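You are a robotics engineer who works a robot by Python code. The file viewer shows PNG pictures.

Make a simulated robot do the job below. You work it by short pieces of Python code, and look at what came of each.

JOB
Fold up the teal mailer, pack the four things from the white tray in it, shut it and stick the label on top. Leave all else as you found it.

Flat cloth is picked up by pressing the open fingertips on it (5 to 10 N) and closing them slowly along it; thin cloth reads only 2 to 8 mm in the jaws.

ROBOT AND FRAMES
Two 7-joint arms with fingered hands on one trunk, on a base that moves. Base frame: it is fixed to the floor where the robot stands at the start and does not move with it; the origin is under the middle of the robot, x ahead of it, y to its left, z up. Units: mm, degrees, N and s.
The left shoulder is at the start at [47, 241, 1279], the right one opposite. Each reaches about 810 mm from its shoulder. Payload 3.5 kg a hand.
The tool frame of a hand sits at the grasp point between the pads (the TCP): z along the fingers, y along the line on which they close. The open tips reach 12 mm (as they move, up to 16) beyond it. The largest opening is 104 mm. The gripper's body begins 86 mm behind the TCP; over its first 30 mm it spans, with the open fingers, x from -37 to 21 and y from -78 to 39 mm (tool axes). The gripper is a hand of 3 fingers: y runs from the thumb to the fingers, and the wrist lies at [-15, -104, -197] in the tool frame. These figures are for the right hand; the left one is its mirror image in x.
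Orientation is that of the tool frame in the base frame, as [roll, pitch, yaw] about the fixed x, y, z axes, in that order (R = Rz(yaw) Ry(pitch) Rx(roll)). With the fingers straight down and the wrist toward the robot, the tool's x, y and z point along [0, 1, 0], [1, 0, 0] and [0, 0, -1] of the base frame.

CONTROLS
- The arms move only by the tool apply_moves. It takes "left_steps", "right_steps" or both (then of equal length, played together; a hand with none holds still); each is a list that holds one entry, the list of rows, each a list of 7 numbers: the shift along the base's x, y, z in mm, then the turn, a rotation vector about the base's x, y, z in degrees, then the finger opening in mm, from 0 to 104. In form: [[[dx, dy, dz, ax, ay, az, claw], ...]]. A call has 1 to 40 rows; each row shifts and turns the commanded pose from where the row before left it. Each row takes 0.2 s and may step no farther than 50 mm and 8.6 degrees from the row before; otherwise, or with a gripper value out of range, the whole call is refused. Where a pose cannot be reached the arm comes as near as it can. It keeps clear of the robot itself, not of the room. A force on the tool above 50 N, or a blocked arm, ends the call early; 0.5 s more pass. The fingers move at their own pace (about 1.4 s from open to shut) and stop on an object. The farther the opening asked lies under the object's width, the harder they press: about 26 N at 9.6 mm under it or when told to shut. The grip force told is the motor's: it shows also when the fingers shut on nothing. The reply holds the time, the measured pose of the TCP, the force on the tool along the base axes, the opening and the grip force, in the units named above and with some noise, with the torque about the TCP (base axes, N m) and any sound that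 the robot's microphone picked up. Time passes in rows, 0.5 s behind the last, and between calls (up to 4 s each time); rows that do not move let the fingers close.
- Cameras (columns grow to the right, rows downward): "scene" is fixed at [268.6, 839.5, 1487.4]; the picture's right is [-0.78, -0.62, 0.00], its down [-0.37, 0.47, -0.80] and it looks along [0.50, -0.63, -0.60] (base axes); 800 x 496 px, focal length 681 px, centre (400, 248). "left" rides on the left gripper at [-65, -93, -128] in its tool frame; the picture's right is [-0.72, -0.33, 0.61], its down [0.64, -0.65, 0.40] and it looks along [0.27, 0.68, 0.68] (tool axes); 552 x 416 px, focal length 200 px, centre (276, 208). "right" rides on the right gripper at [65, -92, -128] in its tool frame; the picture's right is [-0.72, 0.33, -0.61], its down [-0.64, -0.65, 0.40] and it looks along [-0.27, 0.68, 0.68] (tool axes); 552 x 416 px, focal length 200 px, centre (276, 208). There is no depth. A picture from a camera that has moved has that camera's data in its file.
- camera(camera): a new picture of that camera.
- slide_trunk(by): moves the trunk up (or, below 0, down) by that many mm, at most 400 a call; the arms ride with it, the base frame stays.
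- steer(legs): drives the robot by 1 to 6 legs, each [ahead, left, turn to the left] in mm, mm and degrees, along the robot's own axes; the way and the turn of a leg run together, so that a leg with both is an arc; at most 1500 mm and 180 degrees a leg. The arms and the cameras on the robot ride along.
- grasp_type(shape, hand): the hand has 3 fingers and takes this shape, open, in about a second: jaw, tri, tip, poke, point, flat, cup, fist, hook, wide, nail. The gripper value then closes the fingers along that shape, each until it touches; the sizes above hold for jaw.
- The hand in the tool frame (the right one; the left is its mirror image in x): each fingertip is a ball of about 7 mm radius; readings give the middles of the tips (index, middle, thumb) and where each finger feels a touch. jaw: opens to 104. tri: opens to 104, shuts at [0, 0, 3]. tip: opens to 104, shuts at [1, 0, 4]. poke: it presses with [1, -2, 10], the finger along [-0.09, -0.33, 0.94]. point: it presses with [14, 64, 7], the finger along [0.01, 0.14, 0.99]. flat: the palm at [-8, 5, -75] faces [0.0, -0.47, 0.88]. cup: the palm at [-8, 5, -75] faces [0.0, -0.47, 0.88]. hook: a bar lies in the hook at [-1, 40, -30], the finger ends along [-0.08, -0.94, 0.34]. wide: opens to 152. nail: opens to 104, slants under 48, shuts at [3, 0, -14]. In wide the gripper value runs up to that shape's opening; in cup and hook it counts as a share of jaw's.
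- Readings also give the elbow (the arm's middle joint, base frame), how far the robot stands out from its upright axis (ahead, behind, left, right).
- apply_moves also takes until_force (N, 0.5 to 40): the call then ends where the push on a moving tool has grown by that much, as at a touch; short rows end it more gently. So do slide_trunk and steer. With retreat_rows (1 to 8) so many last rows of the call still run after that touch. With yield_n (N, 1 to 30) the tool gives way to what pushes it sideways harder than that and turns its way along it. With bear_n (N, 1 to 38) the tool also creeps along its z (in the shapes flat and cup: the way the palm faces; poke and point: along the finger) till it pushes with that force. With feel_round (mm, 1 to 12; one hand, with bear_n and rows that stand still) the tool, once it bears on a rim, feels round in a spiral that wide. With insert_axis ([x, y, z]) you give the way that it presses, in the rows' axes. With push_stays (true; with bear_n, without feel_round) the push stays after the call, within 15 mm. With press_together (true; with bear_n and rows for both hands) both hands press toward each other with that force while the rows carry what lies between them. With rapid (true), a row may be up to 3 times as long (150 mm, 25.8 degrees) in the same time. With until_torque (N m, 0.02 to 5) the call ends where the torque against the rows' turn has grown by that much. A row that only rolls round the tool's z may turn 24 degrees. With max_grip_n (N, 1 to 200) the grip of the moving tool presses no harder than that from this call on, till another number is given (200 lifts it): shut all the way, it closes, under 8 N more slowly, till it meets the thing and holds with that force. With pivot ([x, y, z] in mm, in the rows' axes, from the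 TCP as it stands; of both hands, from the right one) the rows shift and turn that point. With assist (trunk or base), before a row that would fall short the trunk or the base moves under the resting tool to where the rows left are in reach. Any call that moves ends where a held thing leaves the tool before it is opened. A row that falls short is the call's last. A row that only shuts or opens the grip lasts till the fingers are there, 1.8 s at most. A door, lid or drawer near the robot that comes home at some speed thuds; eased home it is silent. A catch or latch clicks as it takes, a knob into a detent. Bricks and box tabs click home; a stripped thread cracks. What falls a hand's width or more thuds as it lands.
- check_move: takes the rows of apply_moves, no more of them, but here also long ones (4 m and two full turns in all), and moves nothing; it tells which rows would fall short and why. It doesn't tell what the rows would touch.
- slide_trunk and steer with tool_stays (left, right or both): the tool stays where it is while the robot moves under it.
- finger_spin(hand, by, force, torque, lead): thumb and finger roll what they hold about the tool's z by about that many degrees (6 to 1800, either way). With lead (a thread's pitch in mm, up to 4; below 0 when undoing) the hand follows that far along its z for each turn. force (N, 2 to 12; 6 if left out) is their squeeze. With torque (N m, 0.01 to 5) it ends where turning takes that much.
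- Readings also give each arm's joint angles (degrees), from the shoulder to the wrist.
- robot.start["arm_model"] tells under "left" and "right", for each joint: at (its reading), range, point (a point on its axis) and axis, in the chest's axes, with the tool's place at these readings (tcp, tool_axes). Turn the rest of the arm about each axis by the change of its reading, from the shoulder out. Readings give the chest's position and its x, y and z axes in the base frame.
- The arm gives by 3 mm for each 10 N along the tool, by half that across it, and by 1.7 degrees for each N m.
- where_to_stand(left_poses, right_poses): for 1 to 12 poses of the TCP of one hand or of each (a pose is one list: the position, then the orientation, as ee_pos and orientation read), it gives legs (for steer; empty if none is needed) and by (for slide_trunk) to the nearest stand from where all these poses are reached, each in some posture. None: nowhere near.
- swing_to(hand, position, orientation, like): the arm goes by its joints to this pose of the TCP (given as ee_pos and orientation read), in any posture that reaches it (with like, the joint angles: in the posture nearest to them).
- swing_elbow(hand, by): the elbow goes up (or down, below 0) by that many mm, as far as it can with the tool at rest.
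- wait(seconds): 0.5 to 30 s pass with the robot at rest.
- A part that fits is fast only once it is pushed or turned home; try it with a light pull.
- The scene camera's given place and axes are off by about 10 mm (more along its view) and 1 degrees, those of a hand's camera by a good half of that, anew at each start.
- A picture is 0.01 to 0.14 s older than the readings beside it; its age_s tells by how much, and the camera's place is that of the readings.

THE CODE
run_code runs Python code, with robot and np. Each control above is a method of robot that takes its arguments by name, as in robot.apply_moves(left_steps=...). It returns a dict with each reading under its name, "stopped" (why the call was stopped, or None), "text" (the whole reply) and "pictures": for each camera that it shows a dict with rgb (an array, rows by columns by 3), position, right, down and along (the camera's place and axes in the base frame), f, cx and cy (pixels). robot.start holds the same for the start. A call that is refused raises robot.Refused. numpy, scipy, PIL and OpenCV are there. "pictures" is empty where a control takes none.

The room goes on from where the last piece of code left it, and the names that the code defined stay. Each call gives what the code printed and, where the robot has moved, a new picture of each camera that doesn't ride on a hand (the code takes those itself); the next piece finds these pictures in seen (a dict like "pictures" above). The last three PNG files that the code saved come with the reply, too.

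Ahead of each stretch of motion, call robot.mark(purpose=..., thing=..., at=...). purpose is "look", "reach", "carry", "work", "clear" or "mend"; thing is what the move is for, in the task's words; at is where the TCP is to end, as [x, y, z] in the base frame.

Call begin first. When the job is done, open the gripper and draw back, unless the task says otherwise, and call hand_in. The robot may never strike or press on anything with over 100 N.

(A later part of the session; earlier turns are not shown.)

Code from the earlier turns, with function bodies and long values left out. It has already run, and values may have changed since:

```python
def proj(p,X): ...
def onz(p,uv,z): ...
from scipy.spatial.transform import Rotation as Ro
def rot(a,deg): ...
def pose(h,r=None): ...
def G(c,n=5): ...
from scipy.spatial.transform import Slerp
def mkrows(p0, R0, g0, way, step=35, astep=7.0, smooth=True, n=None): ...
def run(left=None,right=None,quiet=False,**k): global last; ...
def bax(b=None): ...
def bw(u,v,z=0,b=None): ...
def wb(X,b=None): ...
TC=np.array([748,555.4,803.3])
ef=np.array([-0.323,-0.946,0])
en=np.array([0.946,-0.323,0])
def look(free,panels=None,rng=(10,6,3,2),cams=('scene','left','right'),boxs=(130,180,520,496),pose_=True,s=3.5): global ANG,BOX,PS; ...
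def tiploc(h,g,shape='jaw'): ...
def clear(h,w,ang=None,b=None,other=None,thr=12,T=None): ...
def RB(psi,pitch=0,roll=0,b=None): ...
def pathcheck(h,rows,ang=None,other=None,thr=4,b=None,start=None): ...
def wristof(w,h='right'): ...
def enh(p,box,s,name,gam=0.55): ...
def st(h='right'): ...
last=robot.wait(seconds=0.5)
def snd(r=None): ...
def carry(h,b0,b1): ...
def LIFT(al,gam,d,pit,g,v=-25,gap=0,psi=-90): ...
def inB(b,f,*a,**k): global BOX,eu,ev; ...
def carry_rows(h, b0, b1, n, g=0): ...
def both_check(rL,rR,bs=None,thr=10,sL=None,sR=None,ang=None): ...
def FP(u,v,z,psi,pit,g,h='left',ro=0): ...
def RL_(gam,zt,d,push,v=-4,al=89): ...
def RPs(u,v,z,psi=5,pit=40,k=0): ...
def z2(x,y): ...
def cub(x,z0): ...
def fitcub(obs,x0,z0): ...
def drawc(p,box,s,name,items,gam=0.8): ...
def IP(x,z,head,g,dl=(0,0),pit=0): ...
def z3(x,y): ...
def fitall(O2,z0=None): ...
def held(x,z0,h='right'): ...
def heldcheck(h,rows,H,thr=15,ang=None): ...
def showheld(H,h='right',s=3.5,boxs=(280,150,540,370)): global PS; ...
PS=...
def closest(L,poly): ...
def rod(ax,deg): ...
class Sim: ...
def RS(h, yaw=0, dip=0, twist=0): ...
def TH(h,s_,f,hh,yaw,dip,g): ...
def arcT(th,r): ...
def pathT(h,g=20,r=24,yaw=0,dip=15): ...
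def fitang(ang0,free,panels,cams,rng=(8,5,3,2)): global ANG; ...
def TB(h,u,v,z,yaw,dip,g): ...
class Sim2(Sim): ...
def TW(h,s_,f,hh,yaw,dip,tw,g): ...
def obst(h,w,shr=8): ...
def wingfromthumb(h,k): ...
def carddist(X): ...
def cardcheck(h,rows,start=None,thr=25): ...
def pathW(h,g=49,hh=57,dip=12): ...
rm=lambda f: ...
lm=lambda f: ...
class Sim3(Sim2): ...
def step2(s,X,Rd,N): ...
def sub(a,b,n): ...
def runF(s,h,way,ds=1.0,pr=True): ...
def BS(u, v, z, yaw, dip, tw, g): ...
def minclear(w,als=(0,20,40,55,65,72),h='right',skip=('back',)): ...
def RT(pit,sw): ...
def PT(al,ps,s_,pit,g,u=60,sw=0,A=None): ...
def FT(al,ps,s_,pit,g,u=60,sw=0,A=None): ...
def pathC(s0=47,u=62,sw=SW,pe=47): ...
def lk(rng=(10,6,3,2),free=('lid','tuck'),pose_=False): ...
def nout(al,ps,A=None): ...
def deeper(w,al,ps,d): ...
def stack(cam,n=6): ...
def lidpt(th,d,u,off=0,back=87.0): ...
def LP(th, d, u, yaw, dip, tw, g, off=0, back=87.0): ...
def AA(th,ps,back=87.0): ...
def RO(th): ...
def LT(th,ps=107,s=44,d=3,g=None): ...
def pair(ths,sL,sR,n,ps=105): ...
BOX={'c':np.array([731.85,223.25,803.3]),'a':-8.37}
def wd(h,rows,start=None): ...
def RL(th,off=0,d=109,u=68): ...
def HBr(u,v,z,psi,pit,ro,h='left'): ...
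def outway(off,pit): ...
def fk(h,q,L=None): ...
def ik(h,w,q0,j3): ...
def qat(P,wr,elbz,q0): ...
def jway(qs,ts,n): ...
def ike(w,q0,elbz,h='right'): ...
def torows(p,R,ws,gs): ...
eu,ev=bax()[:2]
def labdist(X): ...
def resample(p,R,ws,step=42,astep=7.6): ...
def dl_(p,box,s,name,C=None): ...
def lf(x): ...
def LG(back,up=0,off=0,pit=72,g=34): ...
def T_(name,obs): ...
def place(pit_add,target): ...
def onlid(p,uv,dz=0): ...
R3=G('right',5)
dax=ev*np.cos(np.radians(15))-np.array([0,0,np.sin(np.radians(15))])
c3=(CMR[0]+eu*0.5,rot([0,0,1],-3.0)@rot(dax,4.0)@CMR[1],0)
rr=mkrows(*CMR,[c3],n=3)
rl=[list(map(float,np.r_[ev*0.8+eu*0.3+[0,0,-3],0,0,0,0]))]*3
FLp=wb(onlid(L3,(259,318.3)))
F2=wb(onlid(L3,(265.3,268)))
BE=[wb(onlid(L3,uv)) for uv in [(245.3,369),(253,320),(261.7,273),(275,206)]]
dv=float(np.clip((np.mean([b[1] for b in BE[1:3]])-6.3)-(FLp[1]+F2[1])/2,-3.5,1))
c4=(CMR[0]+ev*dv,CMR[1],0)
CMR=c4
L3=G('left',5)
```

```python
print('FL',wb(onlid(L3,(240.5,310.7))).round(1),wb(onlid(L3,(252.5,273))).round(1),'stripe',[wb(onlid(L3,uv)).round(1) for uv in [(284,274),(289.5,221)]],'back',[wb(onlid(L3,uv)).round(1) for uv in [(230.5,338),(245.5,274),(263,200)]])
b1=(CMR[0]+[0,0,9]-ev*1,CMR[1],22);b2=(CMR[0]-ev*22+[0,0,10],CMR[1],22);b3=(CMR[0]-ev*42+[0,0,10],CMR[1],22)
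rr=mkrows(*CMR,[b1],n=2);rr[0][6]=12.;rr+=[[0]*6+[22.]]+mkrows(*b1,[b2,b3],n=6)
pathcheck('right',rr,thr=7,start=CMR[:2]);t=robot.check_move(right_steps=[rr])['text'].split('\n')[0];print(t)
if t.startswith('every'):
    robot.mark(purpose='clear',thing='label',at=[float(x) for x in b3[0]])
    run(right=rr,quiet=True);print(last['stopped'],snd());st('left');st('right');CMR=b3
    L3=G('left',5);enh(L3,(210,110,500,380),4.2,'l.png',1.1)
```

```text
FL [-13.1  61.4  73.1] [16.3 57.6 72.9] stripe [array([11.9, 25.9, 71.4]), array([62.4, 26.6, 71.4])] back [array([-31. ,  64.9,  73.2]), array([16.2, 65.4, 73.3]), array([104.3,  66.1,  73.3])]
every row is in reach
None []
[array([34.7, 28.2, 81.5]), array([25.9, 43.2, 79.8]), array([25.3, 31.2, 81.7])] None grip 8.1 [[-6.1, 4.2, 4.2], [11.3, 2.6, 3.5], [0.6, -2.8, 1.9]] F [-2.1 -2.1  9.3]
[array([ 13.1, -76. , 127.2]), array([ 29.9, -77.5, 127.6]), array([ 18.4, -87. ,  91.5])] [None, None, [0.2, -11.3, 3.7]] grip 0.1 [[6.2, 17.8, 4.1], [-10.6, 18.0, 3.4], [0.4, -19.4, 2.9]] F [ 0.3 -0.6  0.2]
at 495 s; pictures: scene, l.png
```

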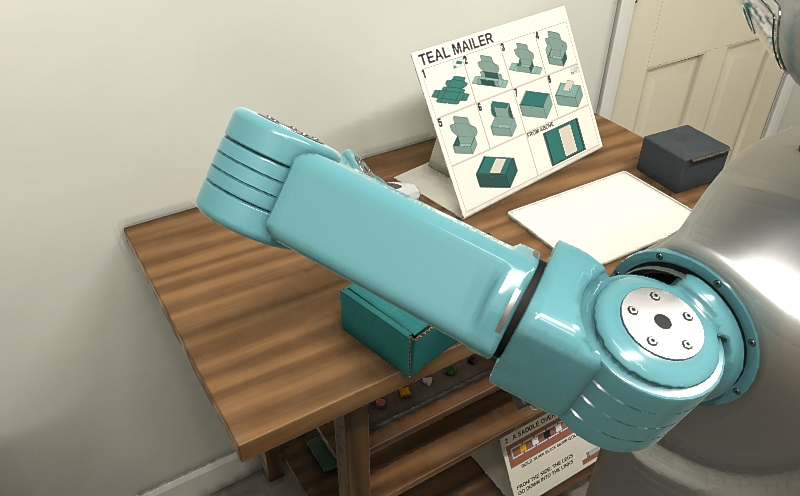

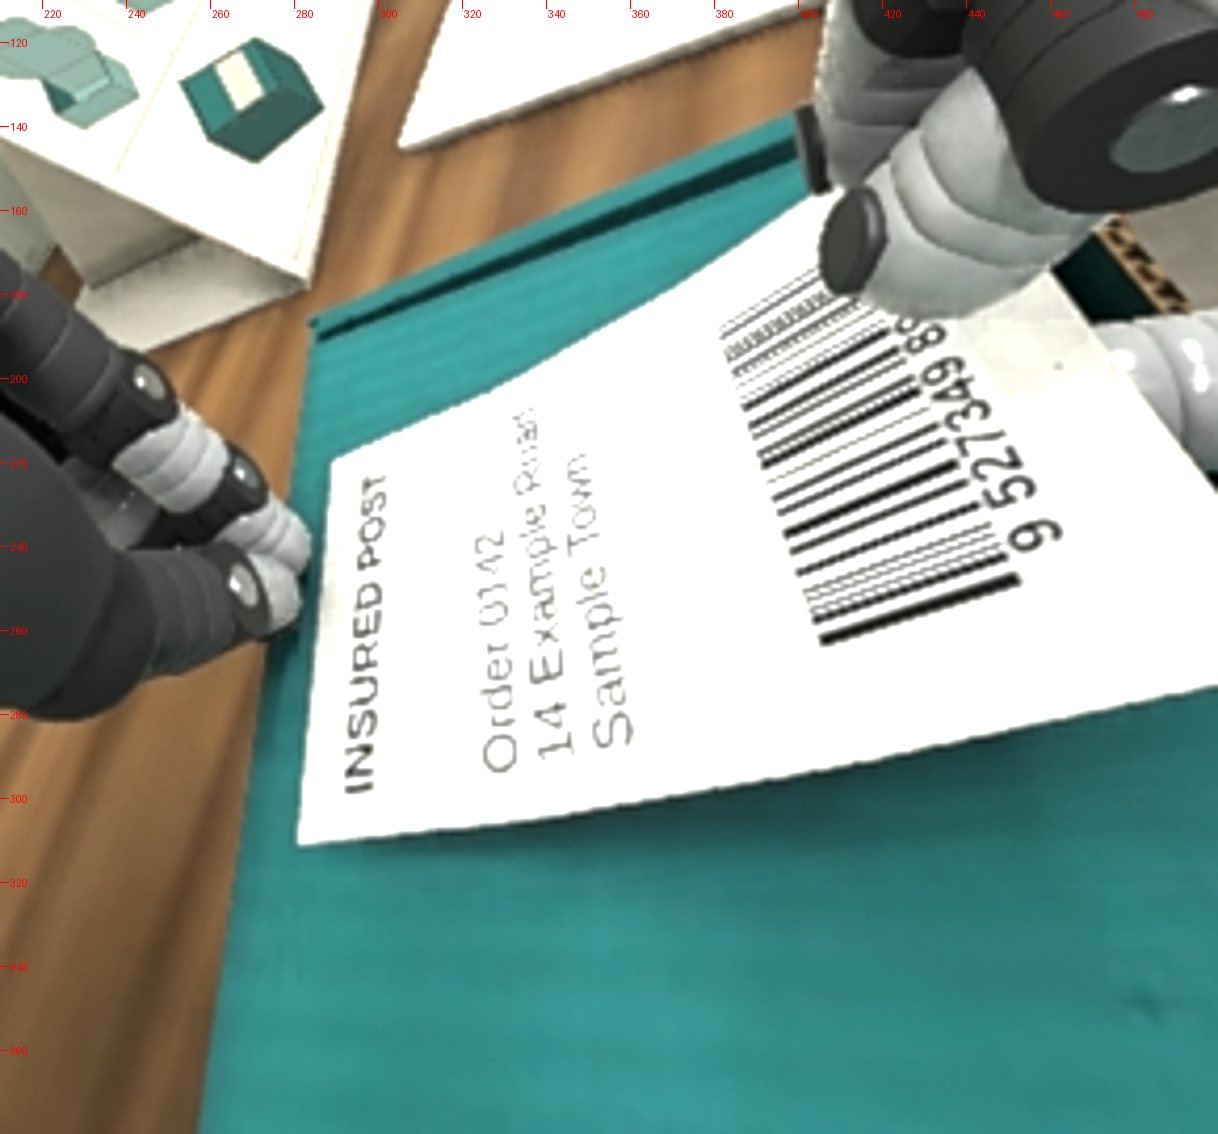

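```python
B_old=dict(c=BOX['c'].copy(),a=BOX['a'])
print('FL',wb(onlid(L3,(280.7,311.3),1.3)).round(1),'FR',wb(onlid(L3,(288.7,219.7),1.3)).round(1),'back',[wb(onlid(L3,uv,1.3)).round(1) for uv in [(257,378),(267,312),(271.5,275),(283,195)]])
BOX['c']=BOX['c']-ev*27
look([],panels=['lid','front','oR','oL','sL','sR'],rng=(6,4,3,2),pose_=True,boxs=(300,230,500,420),s=6);eu,ev=bax()[:2]
print(BOX,((BOX['c']-B_old['c'])@eu).round(1),((BOX['c']-B_old['c'])@ev).round(1))
for u in (-110,0,24,110): print('front edge u',u,'inside the table edge by',round(float((bw(u,-70,0)-TC)@en),1),round(float((bw(u,-70,0)-TC)@ef),1))
st('left');st('right')
print('FL',wb(onlid(L3,(280.7,311.3))).round(1),'FR',wb(onlid(L3,(288.7,219.7))).round(1),'back',[wb(onlid(L3,uv)).round(1) for uv in [(257,378),(267,312),(271.5,275),(283,195)]])
enh(PS['right'],(170,180,350,340),6.5,'r.png',0.6);enh(PS['left'],(390,120,552,300),7,'l.png',1.3)
```

```text
FL [-14.4  24.1  72.6] FR [63.1 26.5 72.7] back [array([-49.7,  35.1,  73.1]), array([-14.7,  35.1,  73.1]), array([11.7, 36.2, 73.2]), array([99.4, 37.5, 73.2])]
edgefit [712.2 224.6 803.3] -6.86 {} n [90, 60, 73] med 1.34
{'c': array([712.2225493 , 224.59495705, 803.3       ]), 'a': np.float64(-6.8586732163061015)} 3.8 -30.7
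front edge u -110 inside the table edge by -18.3 231.5
front edge u 0 inside the table edge by 4.6 339.0
front edge u 24 inside the table edge by 9.5 362.5
front edge u 110 inside the table edge by 27.4 446.6
[array([31. , 58.7, 81.5]), array([22.3, 73.8, 79.8]), array([21.6, 61.9, 81.7])] None grip 8.1 [[-6.1, 4.2, 4.2], [11.3, 2.6, 3.5], [0.6, -2.8, 1.9]] F [-2.1 -2.1  9.3]
[array([  9.2, -45.4, 127.2]), array([ 26. , -46.9, 127.6]), array([ 14.5, -56.4,  91.5])] [None, None, [0.2, -11.3, 3.7]] grip 0.1 [[6.2, 17.8, 4.1], [-10.6, 18.0, 3.4], [0.4, -19.4, 2.9]] F [ 0.3 -0.6  0.2]
FL [-18.1  54.6  72.8] FR [59.2 56.9 72.9] back [array([-53.3,  65.7,  73.3]), array([-18.4,  65.7,  73.3]), array([ 8. , 66.7, 73.3]), array([95.5, 67.8, 73.4])]
at 495 s; pictures: a.png, r.png, l.png
```

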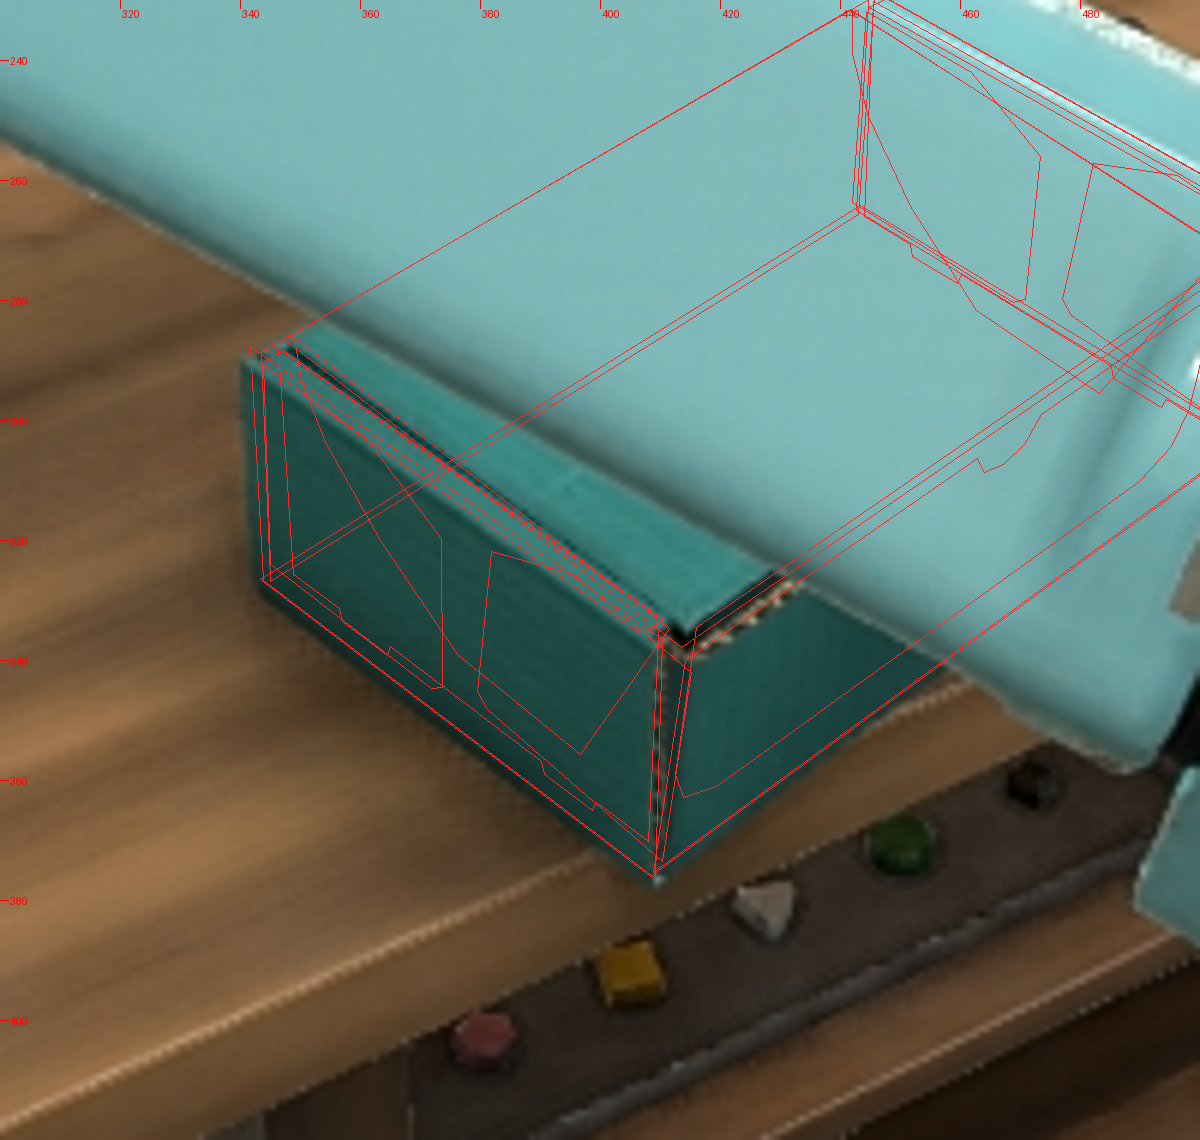

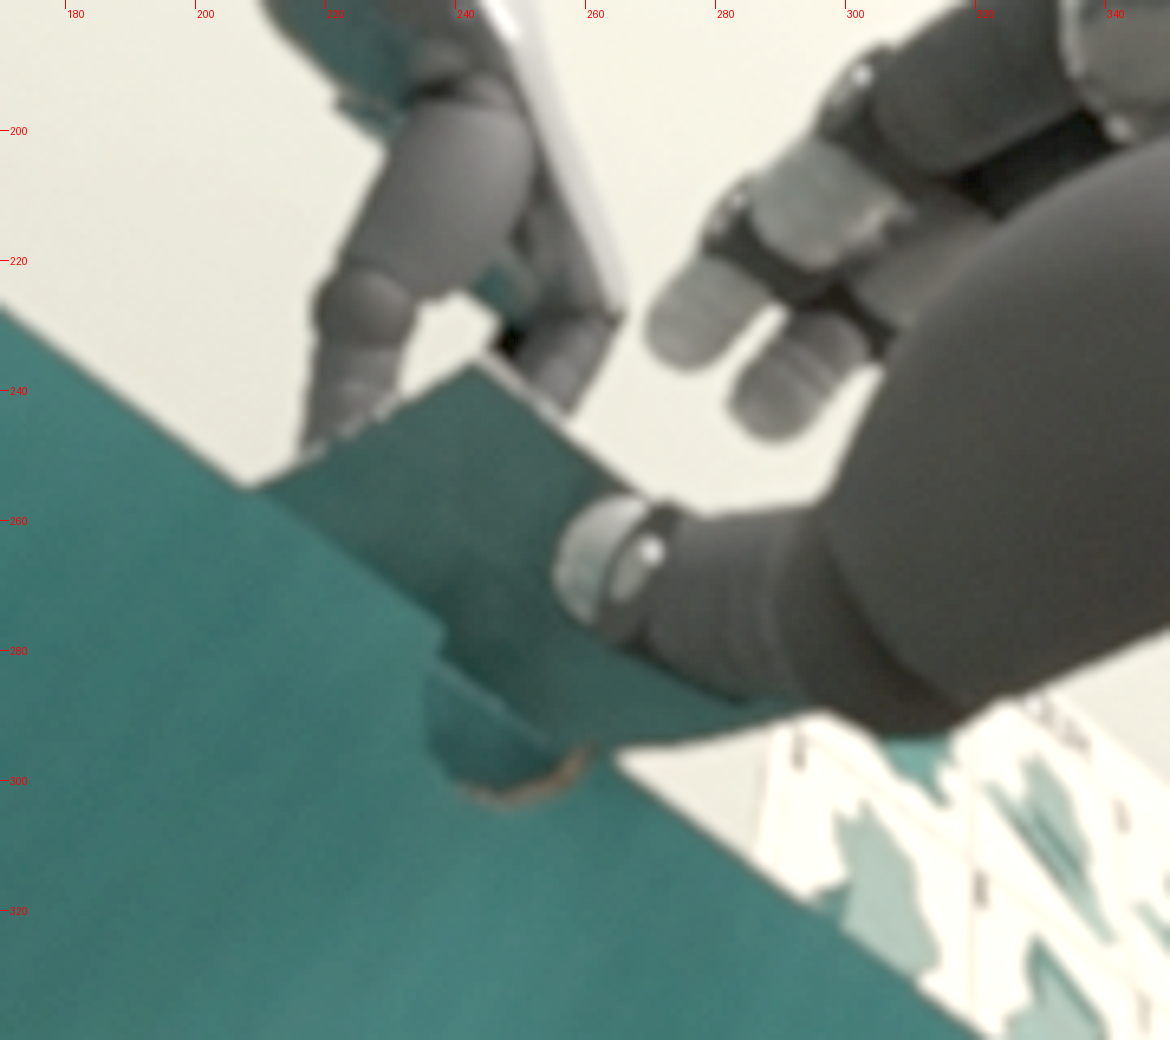

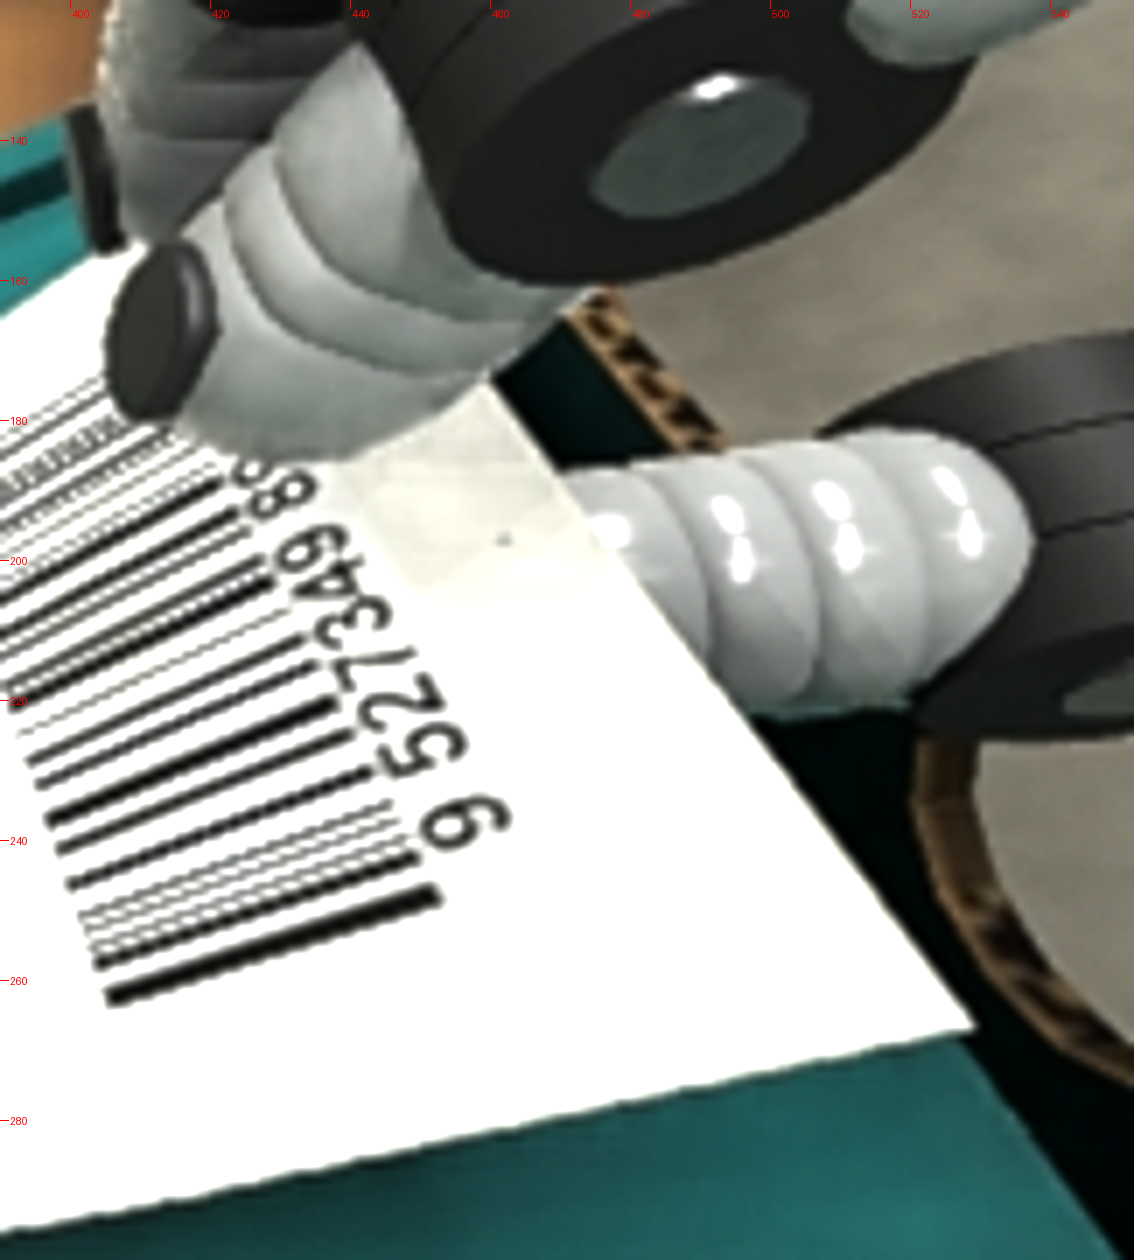

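```python
def vz(dv,dz,du=0,g=0.): return list(map(float,np.r_[ev*dv+eu*du+[0,0,dz],0,0,0,g]))
robot.mark(purpose='mend',thing='label',at=[float(x) for x in pose('left')[0]-ev*32])
run(left=[vz(-2,9),vz(-11,3),vz(-12,0),vz(-7,-3)],quiet=True);print(last['stopped']);st('left')
run(left=[[0]*7]*5,bear_n=18,push_stays=True,insert_axis=[0,0,-1],quiet=True);print(last['stopped'],snd());st('left')
if not last['stopped']:
    robot.mark(purpose='clear',thing='label',at=[float(x) for x in pose('right')[0]-ev*22])
    run(right=[vz(-4.4,0,0,22.)]*5,until_force=9,quiet=True);print(last['stopped'],snd());st('left');st('right')
L3=G('left',5);enh(L3,(210,110,520,380),3.9,'l.png',1.1)
```

```text
None
[array([30.1, 28.7, 86.4]), array([21.3, 43.7, 84.7]), array([20.3, 30.7, 85.9])] None grip 8.2 [[-6.1, 4.2, 4.2], [11.3, 2.6, 3.5], [-0.2, -3.7, 2.5]] F [-1.   1.4 -0.3]
None []
[array([31. , 28.1, 81.2]), array([20.5, 41.6, 81.3]), array([21.2, 30.1, 80.7])] [None, [12.5, -2.4, 7.4], None] grip 7.9 [[-6.1, 4.2, 4.2], [10.4, 0.7, 1.5], [-0.2, -3.7, 2.5]] F [-0.8 -4.1 19.7]
None []
[array([31. , 28.2, 81.2]), array([20.5, 41.7, 81.3]), array([21.2, 30.2, 80.7])] [None, [12.3, -1.4, 7.5], None] grip 9.1 [[-6.1, 4.2, 4.2], [10.4, 0.7, 1.5], [-0.2, -3.7, 2.5]] F [-1.3 -4.6 19.2]
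[array([ 10.6, -67.1, 127.5]), array([ 27.4, -68.6, 127.8]), array([ 15.7, -78.3,  92.5])] None grip 0.1 [[6.2, 17.8, 4.1], [-10.6, 18.0, 3.4], [0.6, -18.8, 2.5]] F [0.3 0.5 0.3]
at 500 s; pictures: scene, l.png
```

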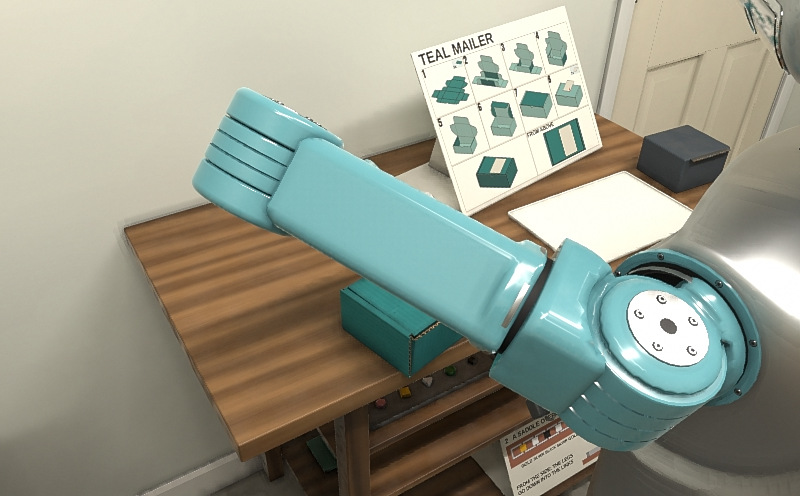

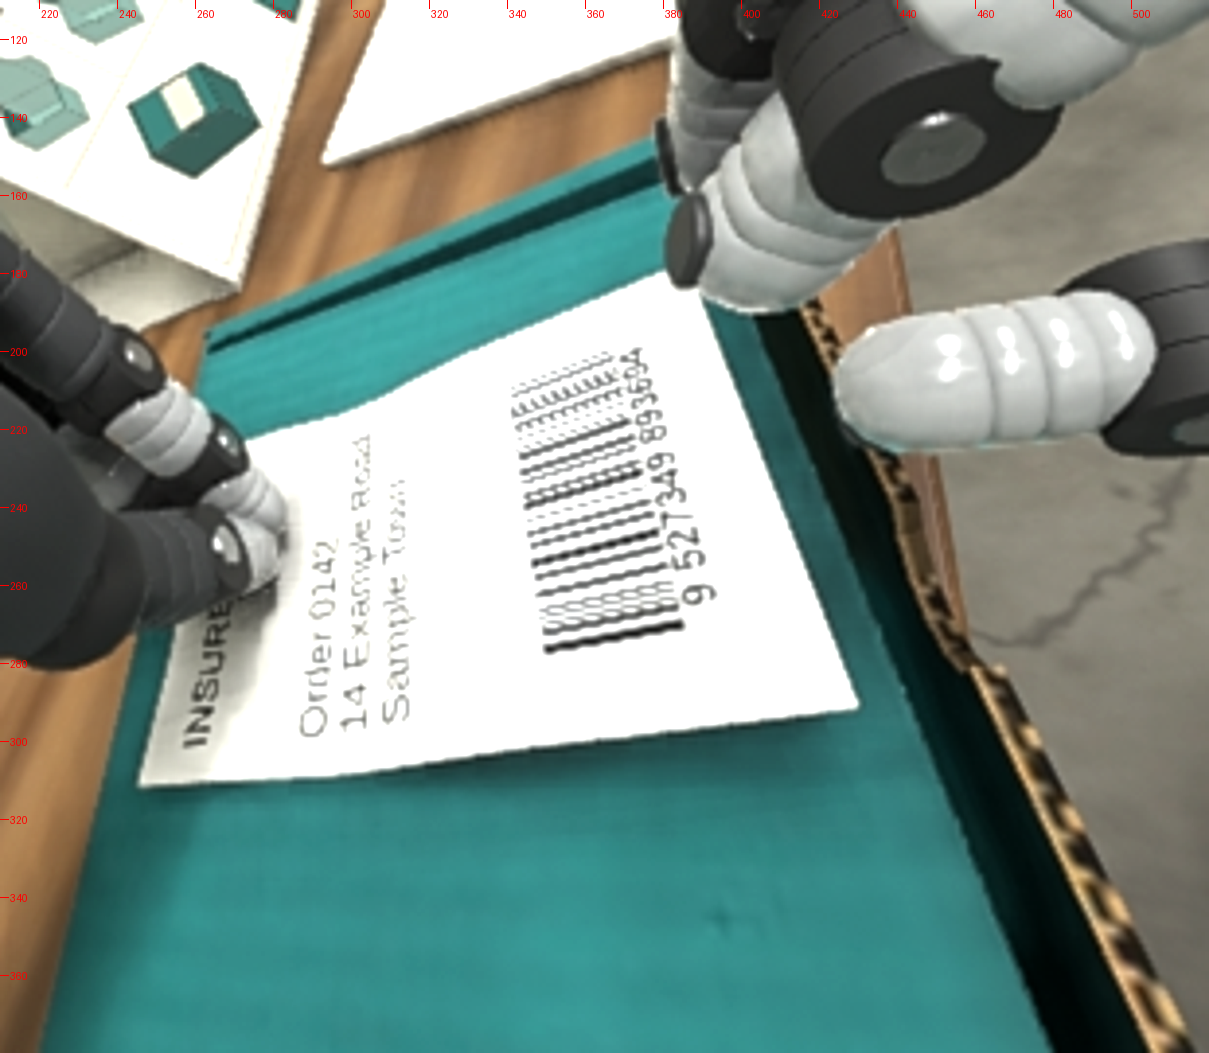

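```python
print('FL',wb(onlid(L3,(245.3,311.7))).round(1),'NL',wb(onlid(L3,(430.3,291.5),4)).round(1),'back',[wb(onlid(L3,uv)).round(1) for uv in [(220.5,378),(235,318),(245.5,273),(261.5,202)]],'front',[wb(onlid(L3,uv)).round(1) for uv in [(412,215),(442,288),(479,378)]])
pR,RR_=pose('right')
for psi,pit in [(0,75),(10,65),(20,60),(20,50),(30,55),(30,65)]:
    R=RB(psi,pit);T=tiploc('right',0)@R.T;fwd=(T@ev).max()+8.5
    w1=(bw(22,-74-fwd-11,80),Slerp([0,1],Ro.from_matrix([RR_,R]))(0.6).as_matrix(),8);w2=(bw(20,-74-fwd-7,52),R,0);w3=(bw(20,-74-fwd,50),R,0);w4=(w3[0]+ev*36,R,0)
    r=mkrows(pR,RR_,22,[w1,w2,w3,w4],n=14)
    print(psi,pit,wristof(w2).round(0),robot.check_move(right_steps=[r])['text'].split('\n')[0][:130],'|',clear('right',w3,thr=12))
```

```text
FL [-17.1  56.8  72.9] NL [-11.1 -60.5  71.2] back [array([-56.5,  65.7,  73.3]), array([-21.4,  65.8,  73.3]), array([14.2, 66.3, 73.3]), array([99.7, 68.5, 73.4])] front [array([ 37.4, -64.8,  67. ]), array([ -8.3, -65.5,  67. ]), array([-41.7, -66. ,  67. ])]
0 75 [398. 227. 806.] every row is in reach | front/index:2+middle:1+thumb:8 tuck/index:11+middle:10
10 65 [391. 189. 844.] every row is in reach | front/index:5+middle:1+thumb:11 tuck/middle:10
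20 60 [397. 151. 864.] right hand would fall short: row 4, 5 (row 4: the arm would meet the robot's body; short by 7.0 mm and 3.0 degrees; another postur | front/index:8+middle:1 tuck/middle:10
20 50 [401. 153. 902.] right hand would fall short: row 3, 4, 5, 6, 7, 8, 9 (row 3: the arm would meet the robot's body; short by 7.0 mm and 3.0 degrees; | front/index:8+middle:1 tuck/middle:11
30 55 [412. 116. 883.] right hand would fall short: row 3, 4, 5 (row 3: the arm would meet the robot's body; short by 3.0 mm and 2.0 degrees; another pos | front/index:10+middle:1 tuck/middle:11
30 65 [411. 116. 844.] every row is in reach | front/index:10+middle:1 tuck/middle:10
at 500 s; pictures: scene
```

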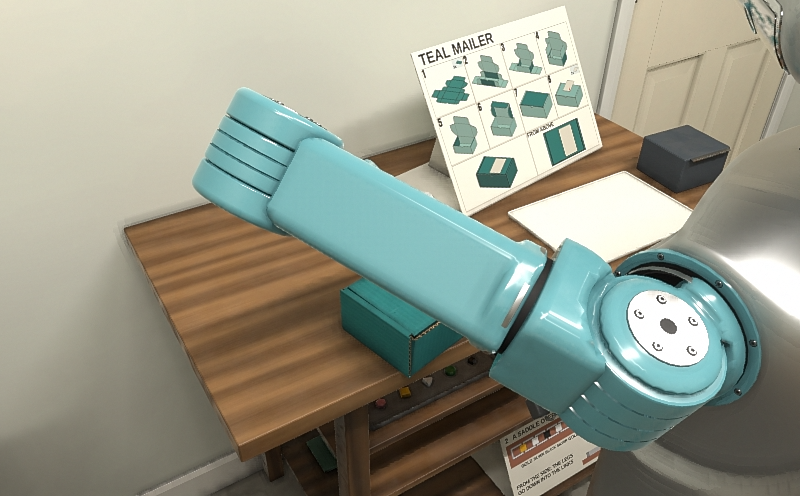

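```python
R=RB(20,73);T=tiploc('right',0)@R.T;k=int(np.argmax(T@ev));off=T[k]
def BR(v,z,u=10,R_=R,g=0): return (bw(u,v,z)-off,R_,g)      # foremost fingertip's centre
w1=BR(-94,86,18,Slerp([0,1],Ro.from_matrix([RR_,R]))(0.45).as_matrix(),8);w2=BR(-91,54,11);w3=BR(-86,48);w4=BR(-50,48)
r=mkrows(pR,RR_,22,[w1,w2,w3],n=7);gs=[17,12,7,0,0,0,0];r=[x[:6]+[float(g)] for x,g in zip(r,gs)]
t=robot.check_move(right_steps=[r+mkrows(*w3,[w4],n=4)])['text'].split('\n')[0];print(t,wristof(w2).round(0));pathcheck('right',r,thr=7,other=(*pose('left'),0))
pL,RLm=pose('left');wipe=[vz(-85/14,-4.1/14)]*14
print(robot.check_move(left_steps=[wipe])['text'].split('\n')[0],clear('left',(pL-ev*85-[0,0,4],RLm,0),other=w3,thr=20))
if t.startswith('every'):
    robot.mark(purpose='reach',thing='teal mailer',at=[float(x) for x in BR(-82,48)[0]])
    run(right=r,quiet=True);print(last['stopped']);st('right')
    run(right=[vz(3,0)]*3,until_force=1.5,quiet=True);print(last['stopped']);st('right');st('left')
```

```text
every row is in reach [402. 169. 811.]
  row 7 front/middle:5
every row is in reach front/index:13+thumb:12 lid/index:6+middle:2+thumb:4 tuck/index:10+middle:19+thumb:8
None
[array([ -7.3, -93.7,  43.9]), array([  9.1, -88.4,  45. ]), array([  0.3, -93.2,  37.2])] None grip 8.1 [[6.5, 3.1, 4.0], [-10.7, 4.0, 3.1], [-0.8, -3.9, 4.0]] F [-1.1  0.6  0.6]
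stopped in row 3 (right hand): the force on the tool changed by as much as was asked; the commanded pose now lies on the row's line, as far along as the tool got
[array([ -6.3, -87.6,  45. ]), array([ 10.3, -82.2,  45.1]), array([  1.3, -87. ,  38.3])] None grip 7.5 [[6.5, 3.1, 4.0], [-10.9, 3.0, 3.4], [-0.8, -3.9, 4.0]] F [ 0.5 -1.   0.3]
[array([31. , 28.5, 81.2]), array([20.4, 42. , 81.3]), array([21.2, 30.5, 80.7])] [None, [11.4, -1.7, 6.8], None] grip 8.1 [[-6.1, 4.2, 4.2], [10.4, 0.7, 1.5], [-0.2, -3.7, 2.5]] F [ 0.5 -2.5 16.9]
at 503 s; pictures: scene
```

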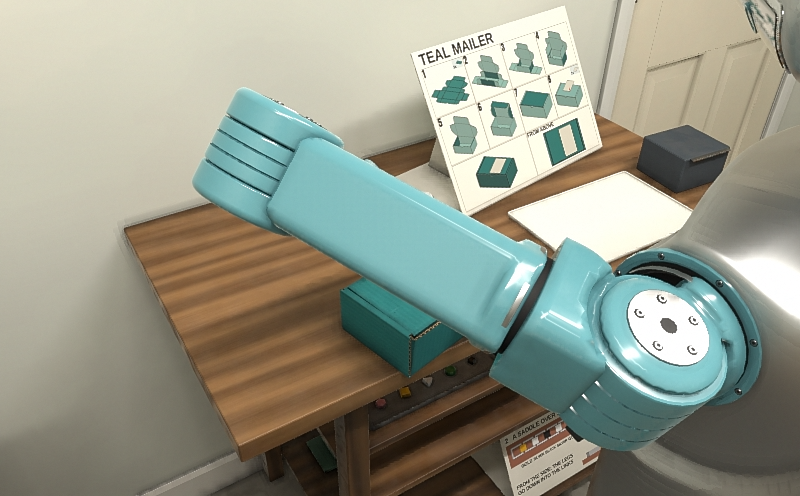

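```python
robot.mark(purpose='work',thing='label',at=[float(x) for x in pose('left')[0]-ev*85-[0,0,4]])
run(left=[vz(-2,0),vz(-4,0)]+[vz(-79/14,-4/14)]*14+[[0]*7]*2,bear_n=10,insert_axis=[0,0,-1],quiet=True);print(last['stopped'],snd());st('left');st('right')
L3=G('left',5);enh(L3,(120,110,440,400),3.7,'l.png',1.1)
```

```text
None []
[array([ 30.3, -54.9,  78.3]), array([ 19.4, -41. ,  77.4]), array([ 20.5, -53. ,  77.8])] [None, [11.7, -2.4, 6.9], None] grip 7.7 [[-6.1, 4.2, 4.2], [11.1, 0.4, 2.4], [-0.2, -3.7, 2.5]] F [-1.6  2.1 11.9]
[array([ -6.1, -87.3,  44.7]), array([ 10.4, -82. ,  44.8]), array([  1.5, -86.8,  38. ])] [None, [-11.1, 3.5, 5.5], None] grip 7.9 [[6.5, 3.1, 4.0], [-10.9, 3.0, 3.4], [-0.8, -3.9, 4.0]] F [-0.5 -1.6  0.8]
at 507 s; pictures: scene, l.png
```

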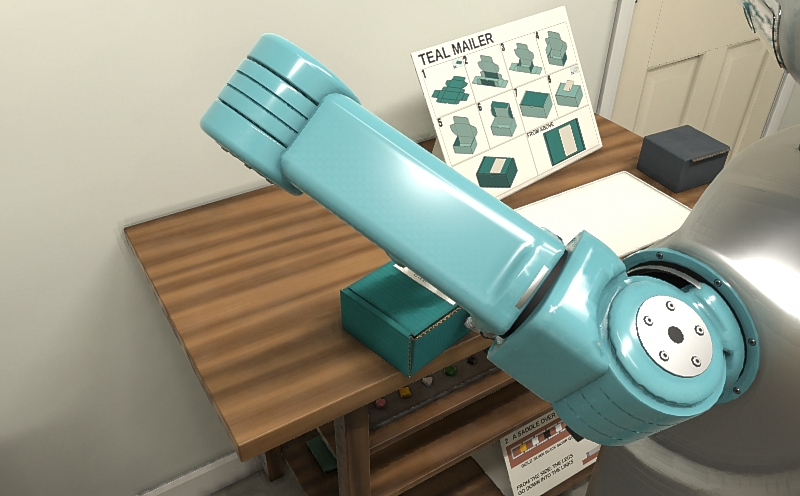

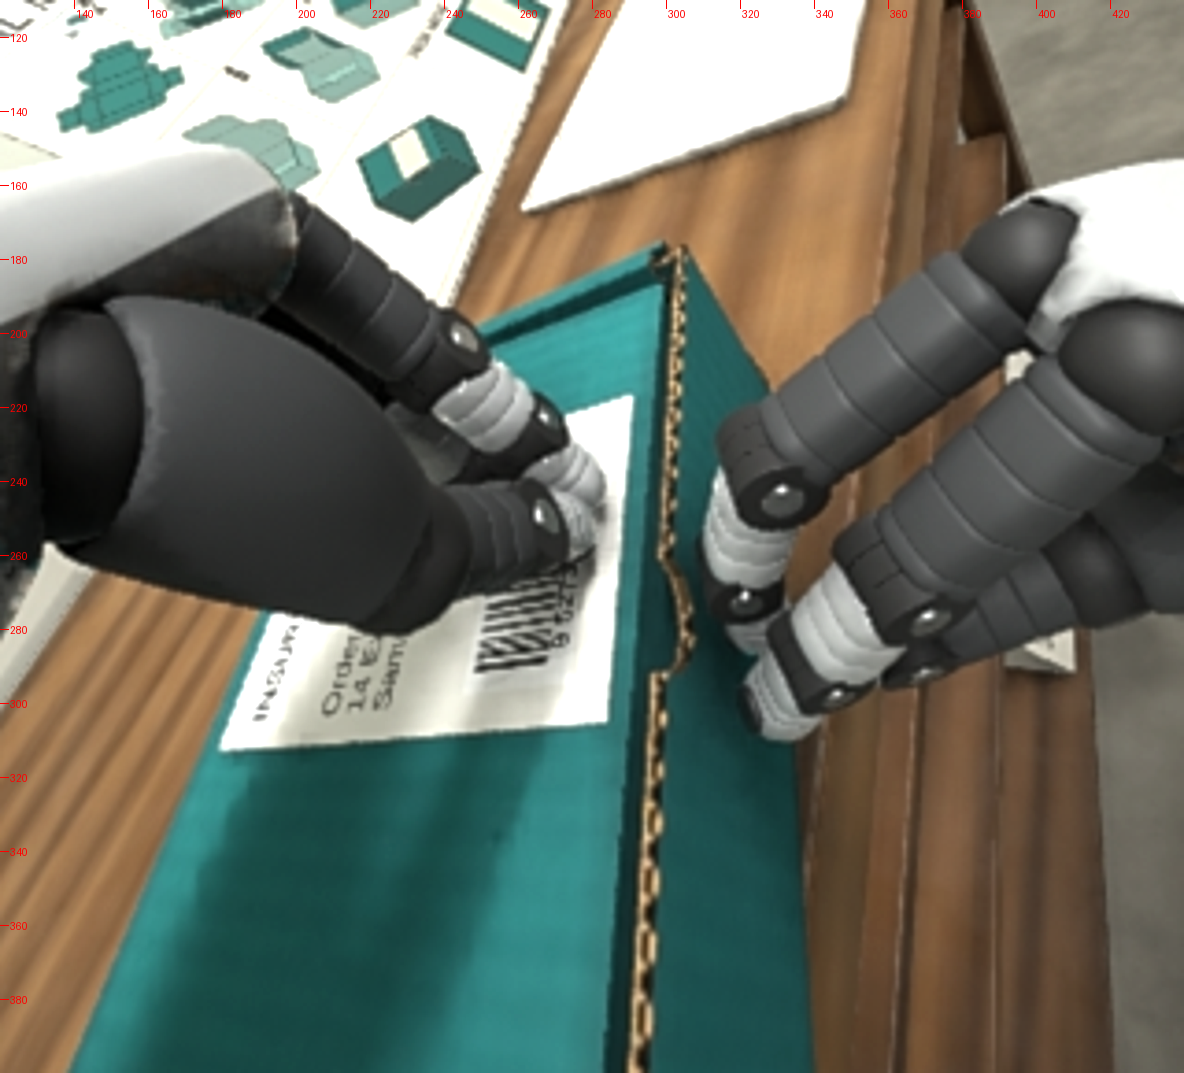

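```python
rl=[vz(0,9),vz(0,10,-2),vz(2,9,-6),vz(5,6,-10),vz(7,4,-12),vz(7,3,-12),vz(7,2,-10),vz(4,1,-6)]
rr=[vz(0,0)]*2+[vz(4,0),vz(7,0),vz(8,0),vz(8,0),vz(7,0),vz(4,0)]
t=robot.check_move(left_steps=[rl],right_steps=[rr])['text'].split('\n')[0];print(t)
if t.startswith('every'):
    robot.mark(purpose='mend',thing='teal mailer',at=[float(x) for x in pose('right')[0]+ev*38])
    run(left=rl,right=rr,quiet=True);print(last['stopped'],snd());st('left');st('right')
    BOX['c']=BOX['c']+ev*37
    look([],panels=['lid','front','oR','oL','sL','sR'],rng=(8,5,3,2),pose_=True,boxs=(300,190,520,400),s=5.5);eu,ev=bax()[:2]
    for u in (-110,110): print('front edge u',u,'inside the table edge by',round(float((bw(u,-70,0)-TC)@en),1))
    L3=G('left',6);enh(L3,(200,130,440,350),5,'l.png',1.2)
```

```text
every row is in reach
None []
[array([-28.9, -25. , 116.7]), array([-37.7, -10.7, 115.5]), array([-38.7, -23. , 116.2])] None grip 8.0 [[-6.1, 4.2, 4.2], [10.6, 2.4, 3.0], [-0.2, -3.7, 2.5]] F [-0.6 -0.3 -0.7]
[array([ -8.1, -49.5,  43.7]), array([  8.7, -43.7,  44.1]), array([ -0.6, -49. ,  37. ])] None grip 7.8 [[6.5, 3.1, 4.0], [-11.3, 3.4, 3.6], [-0.8, -3.9, 4.0]] F [-0.5 -0.2  0.4]
edgefit [749.8 223.5 803.3] -3.6 {} n [81, 207, 105] med 0.75
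front edge u -110 inside the table edge by 12.5
front edge u 110 inside the table edge by 70.3
at 514 s; pictures: scene, a.png, r.png, l.png
```

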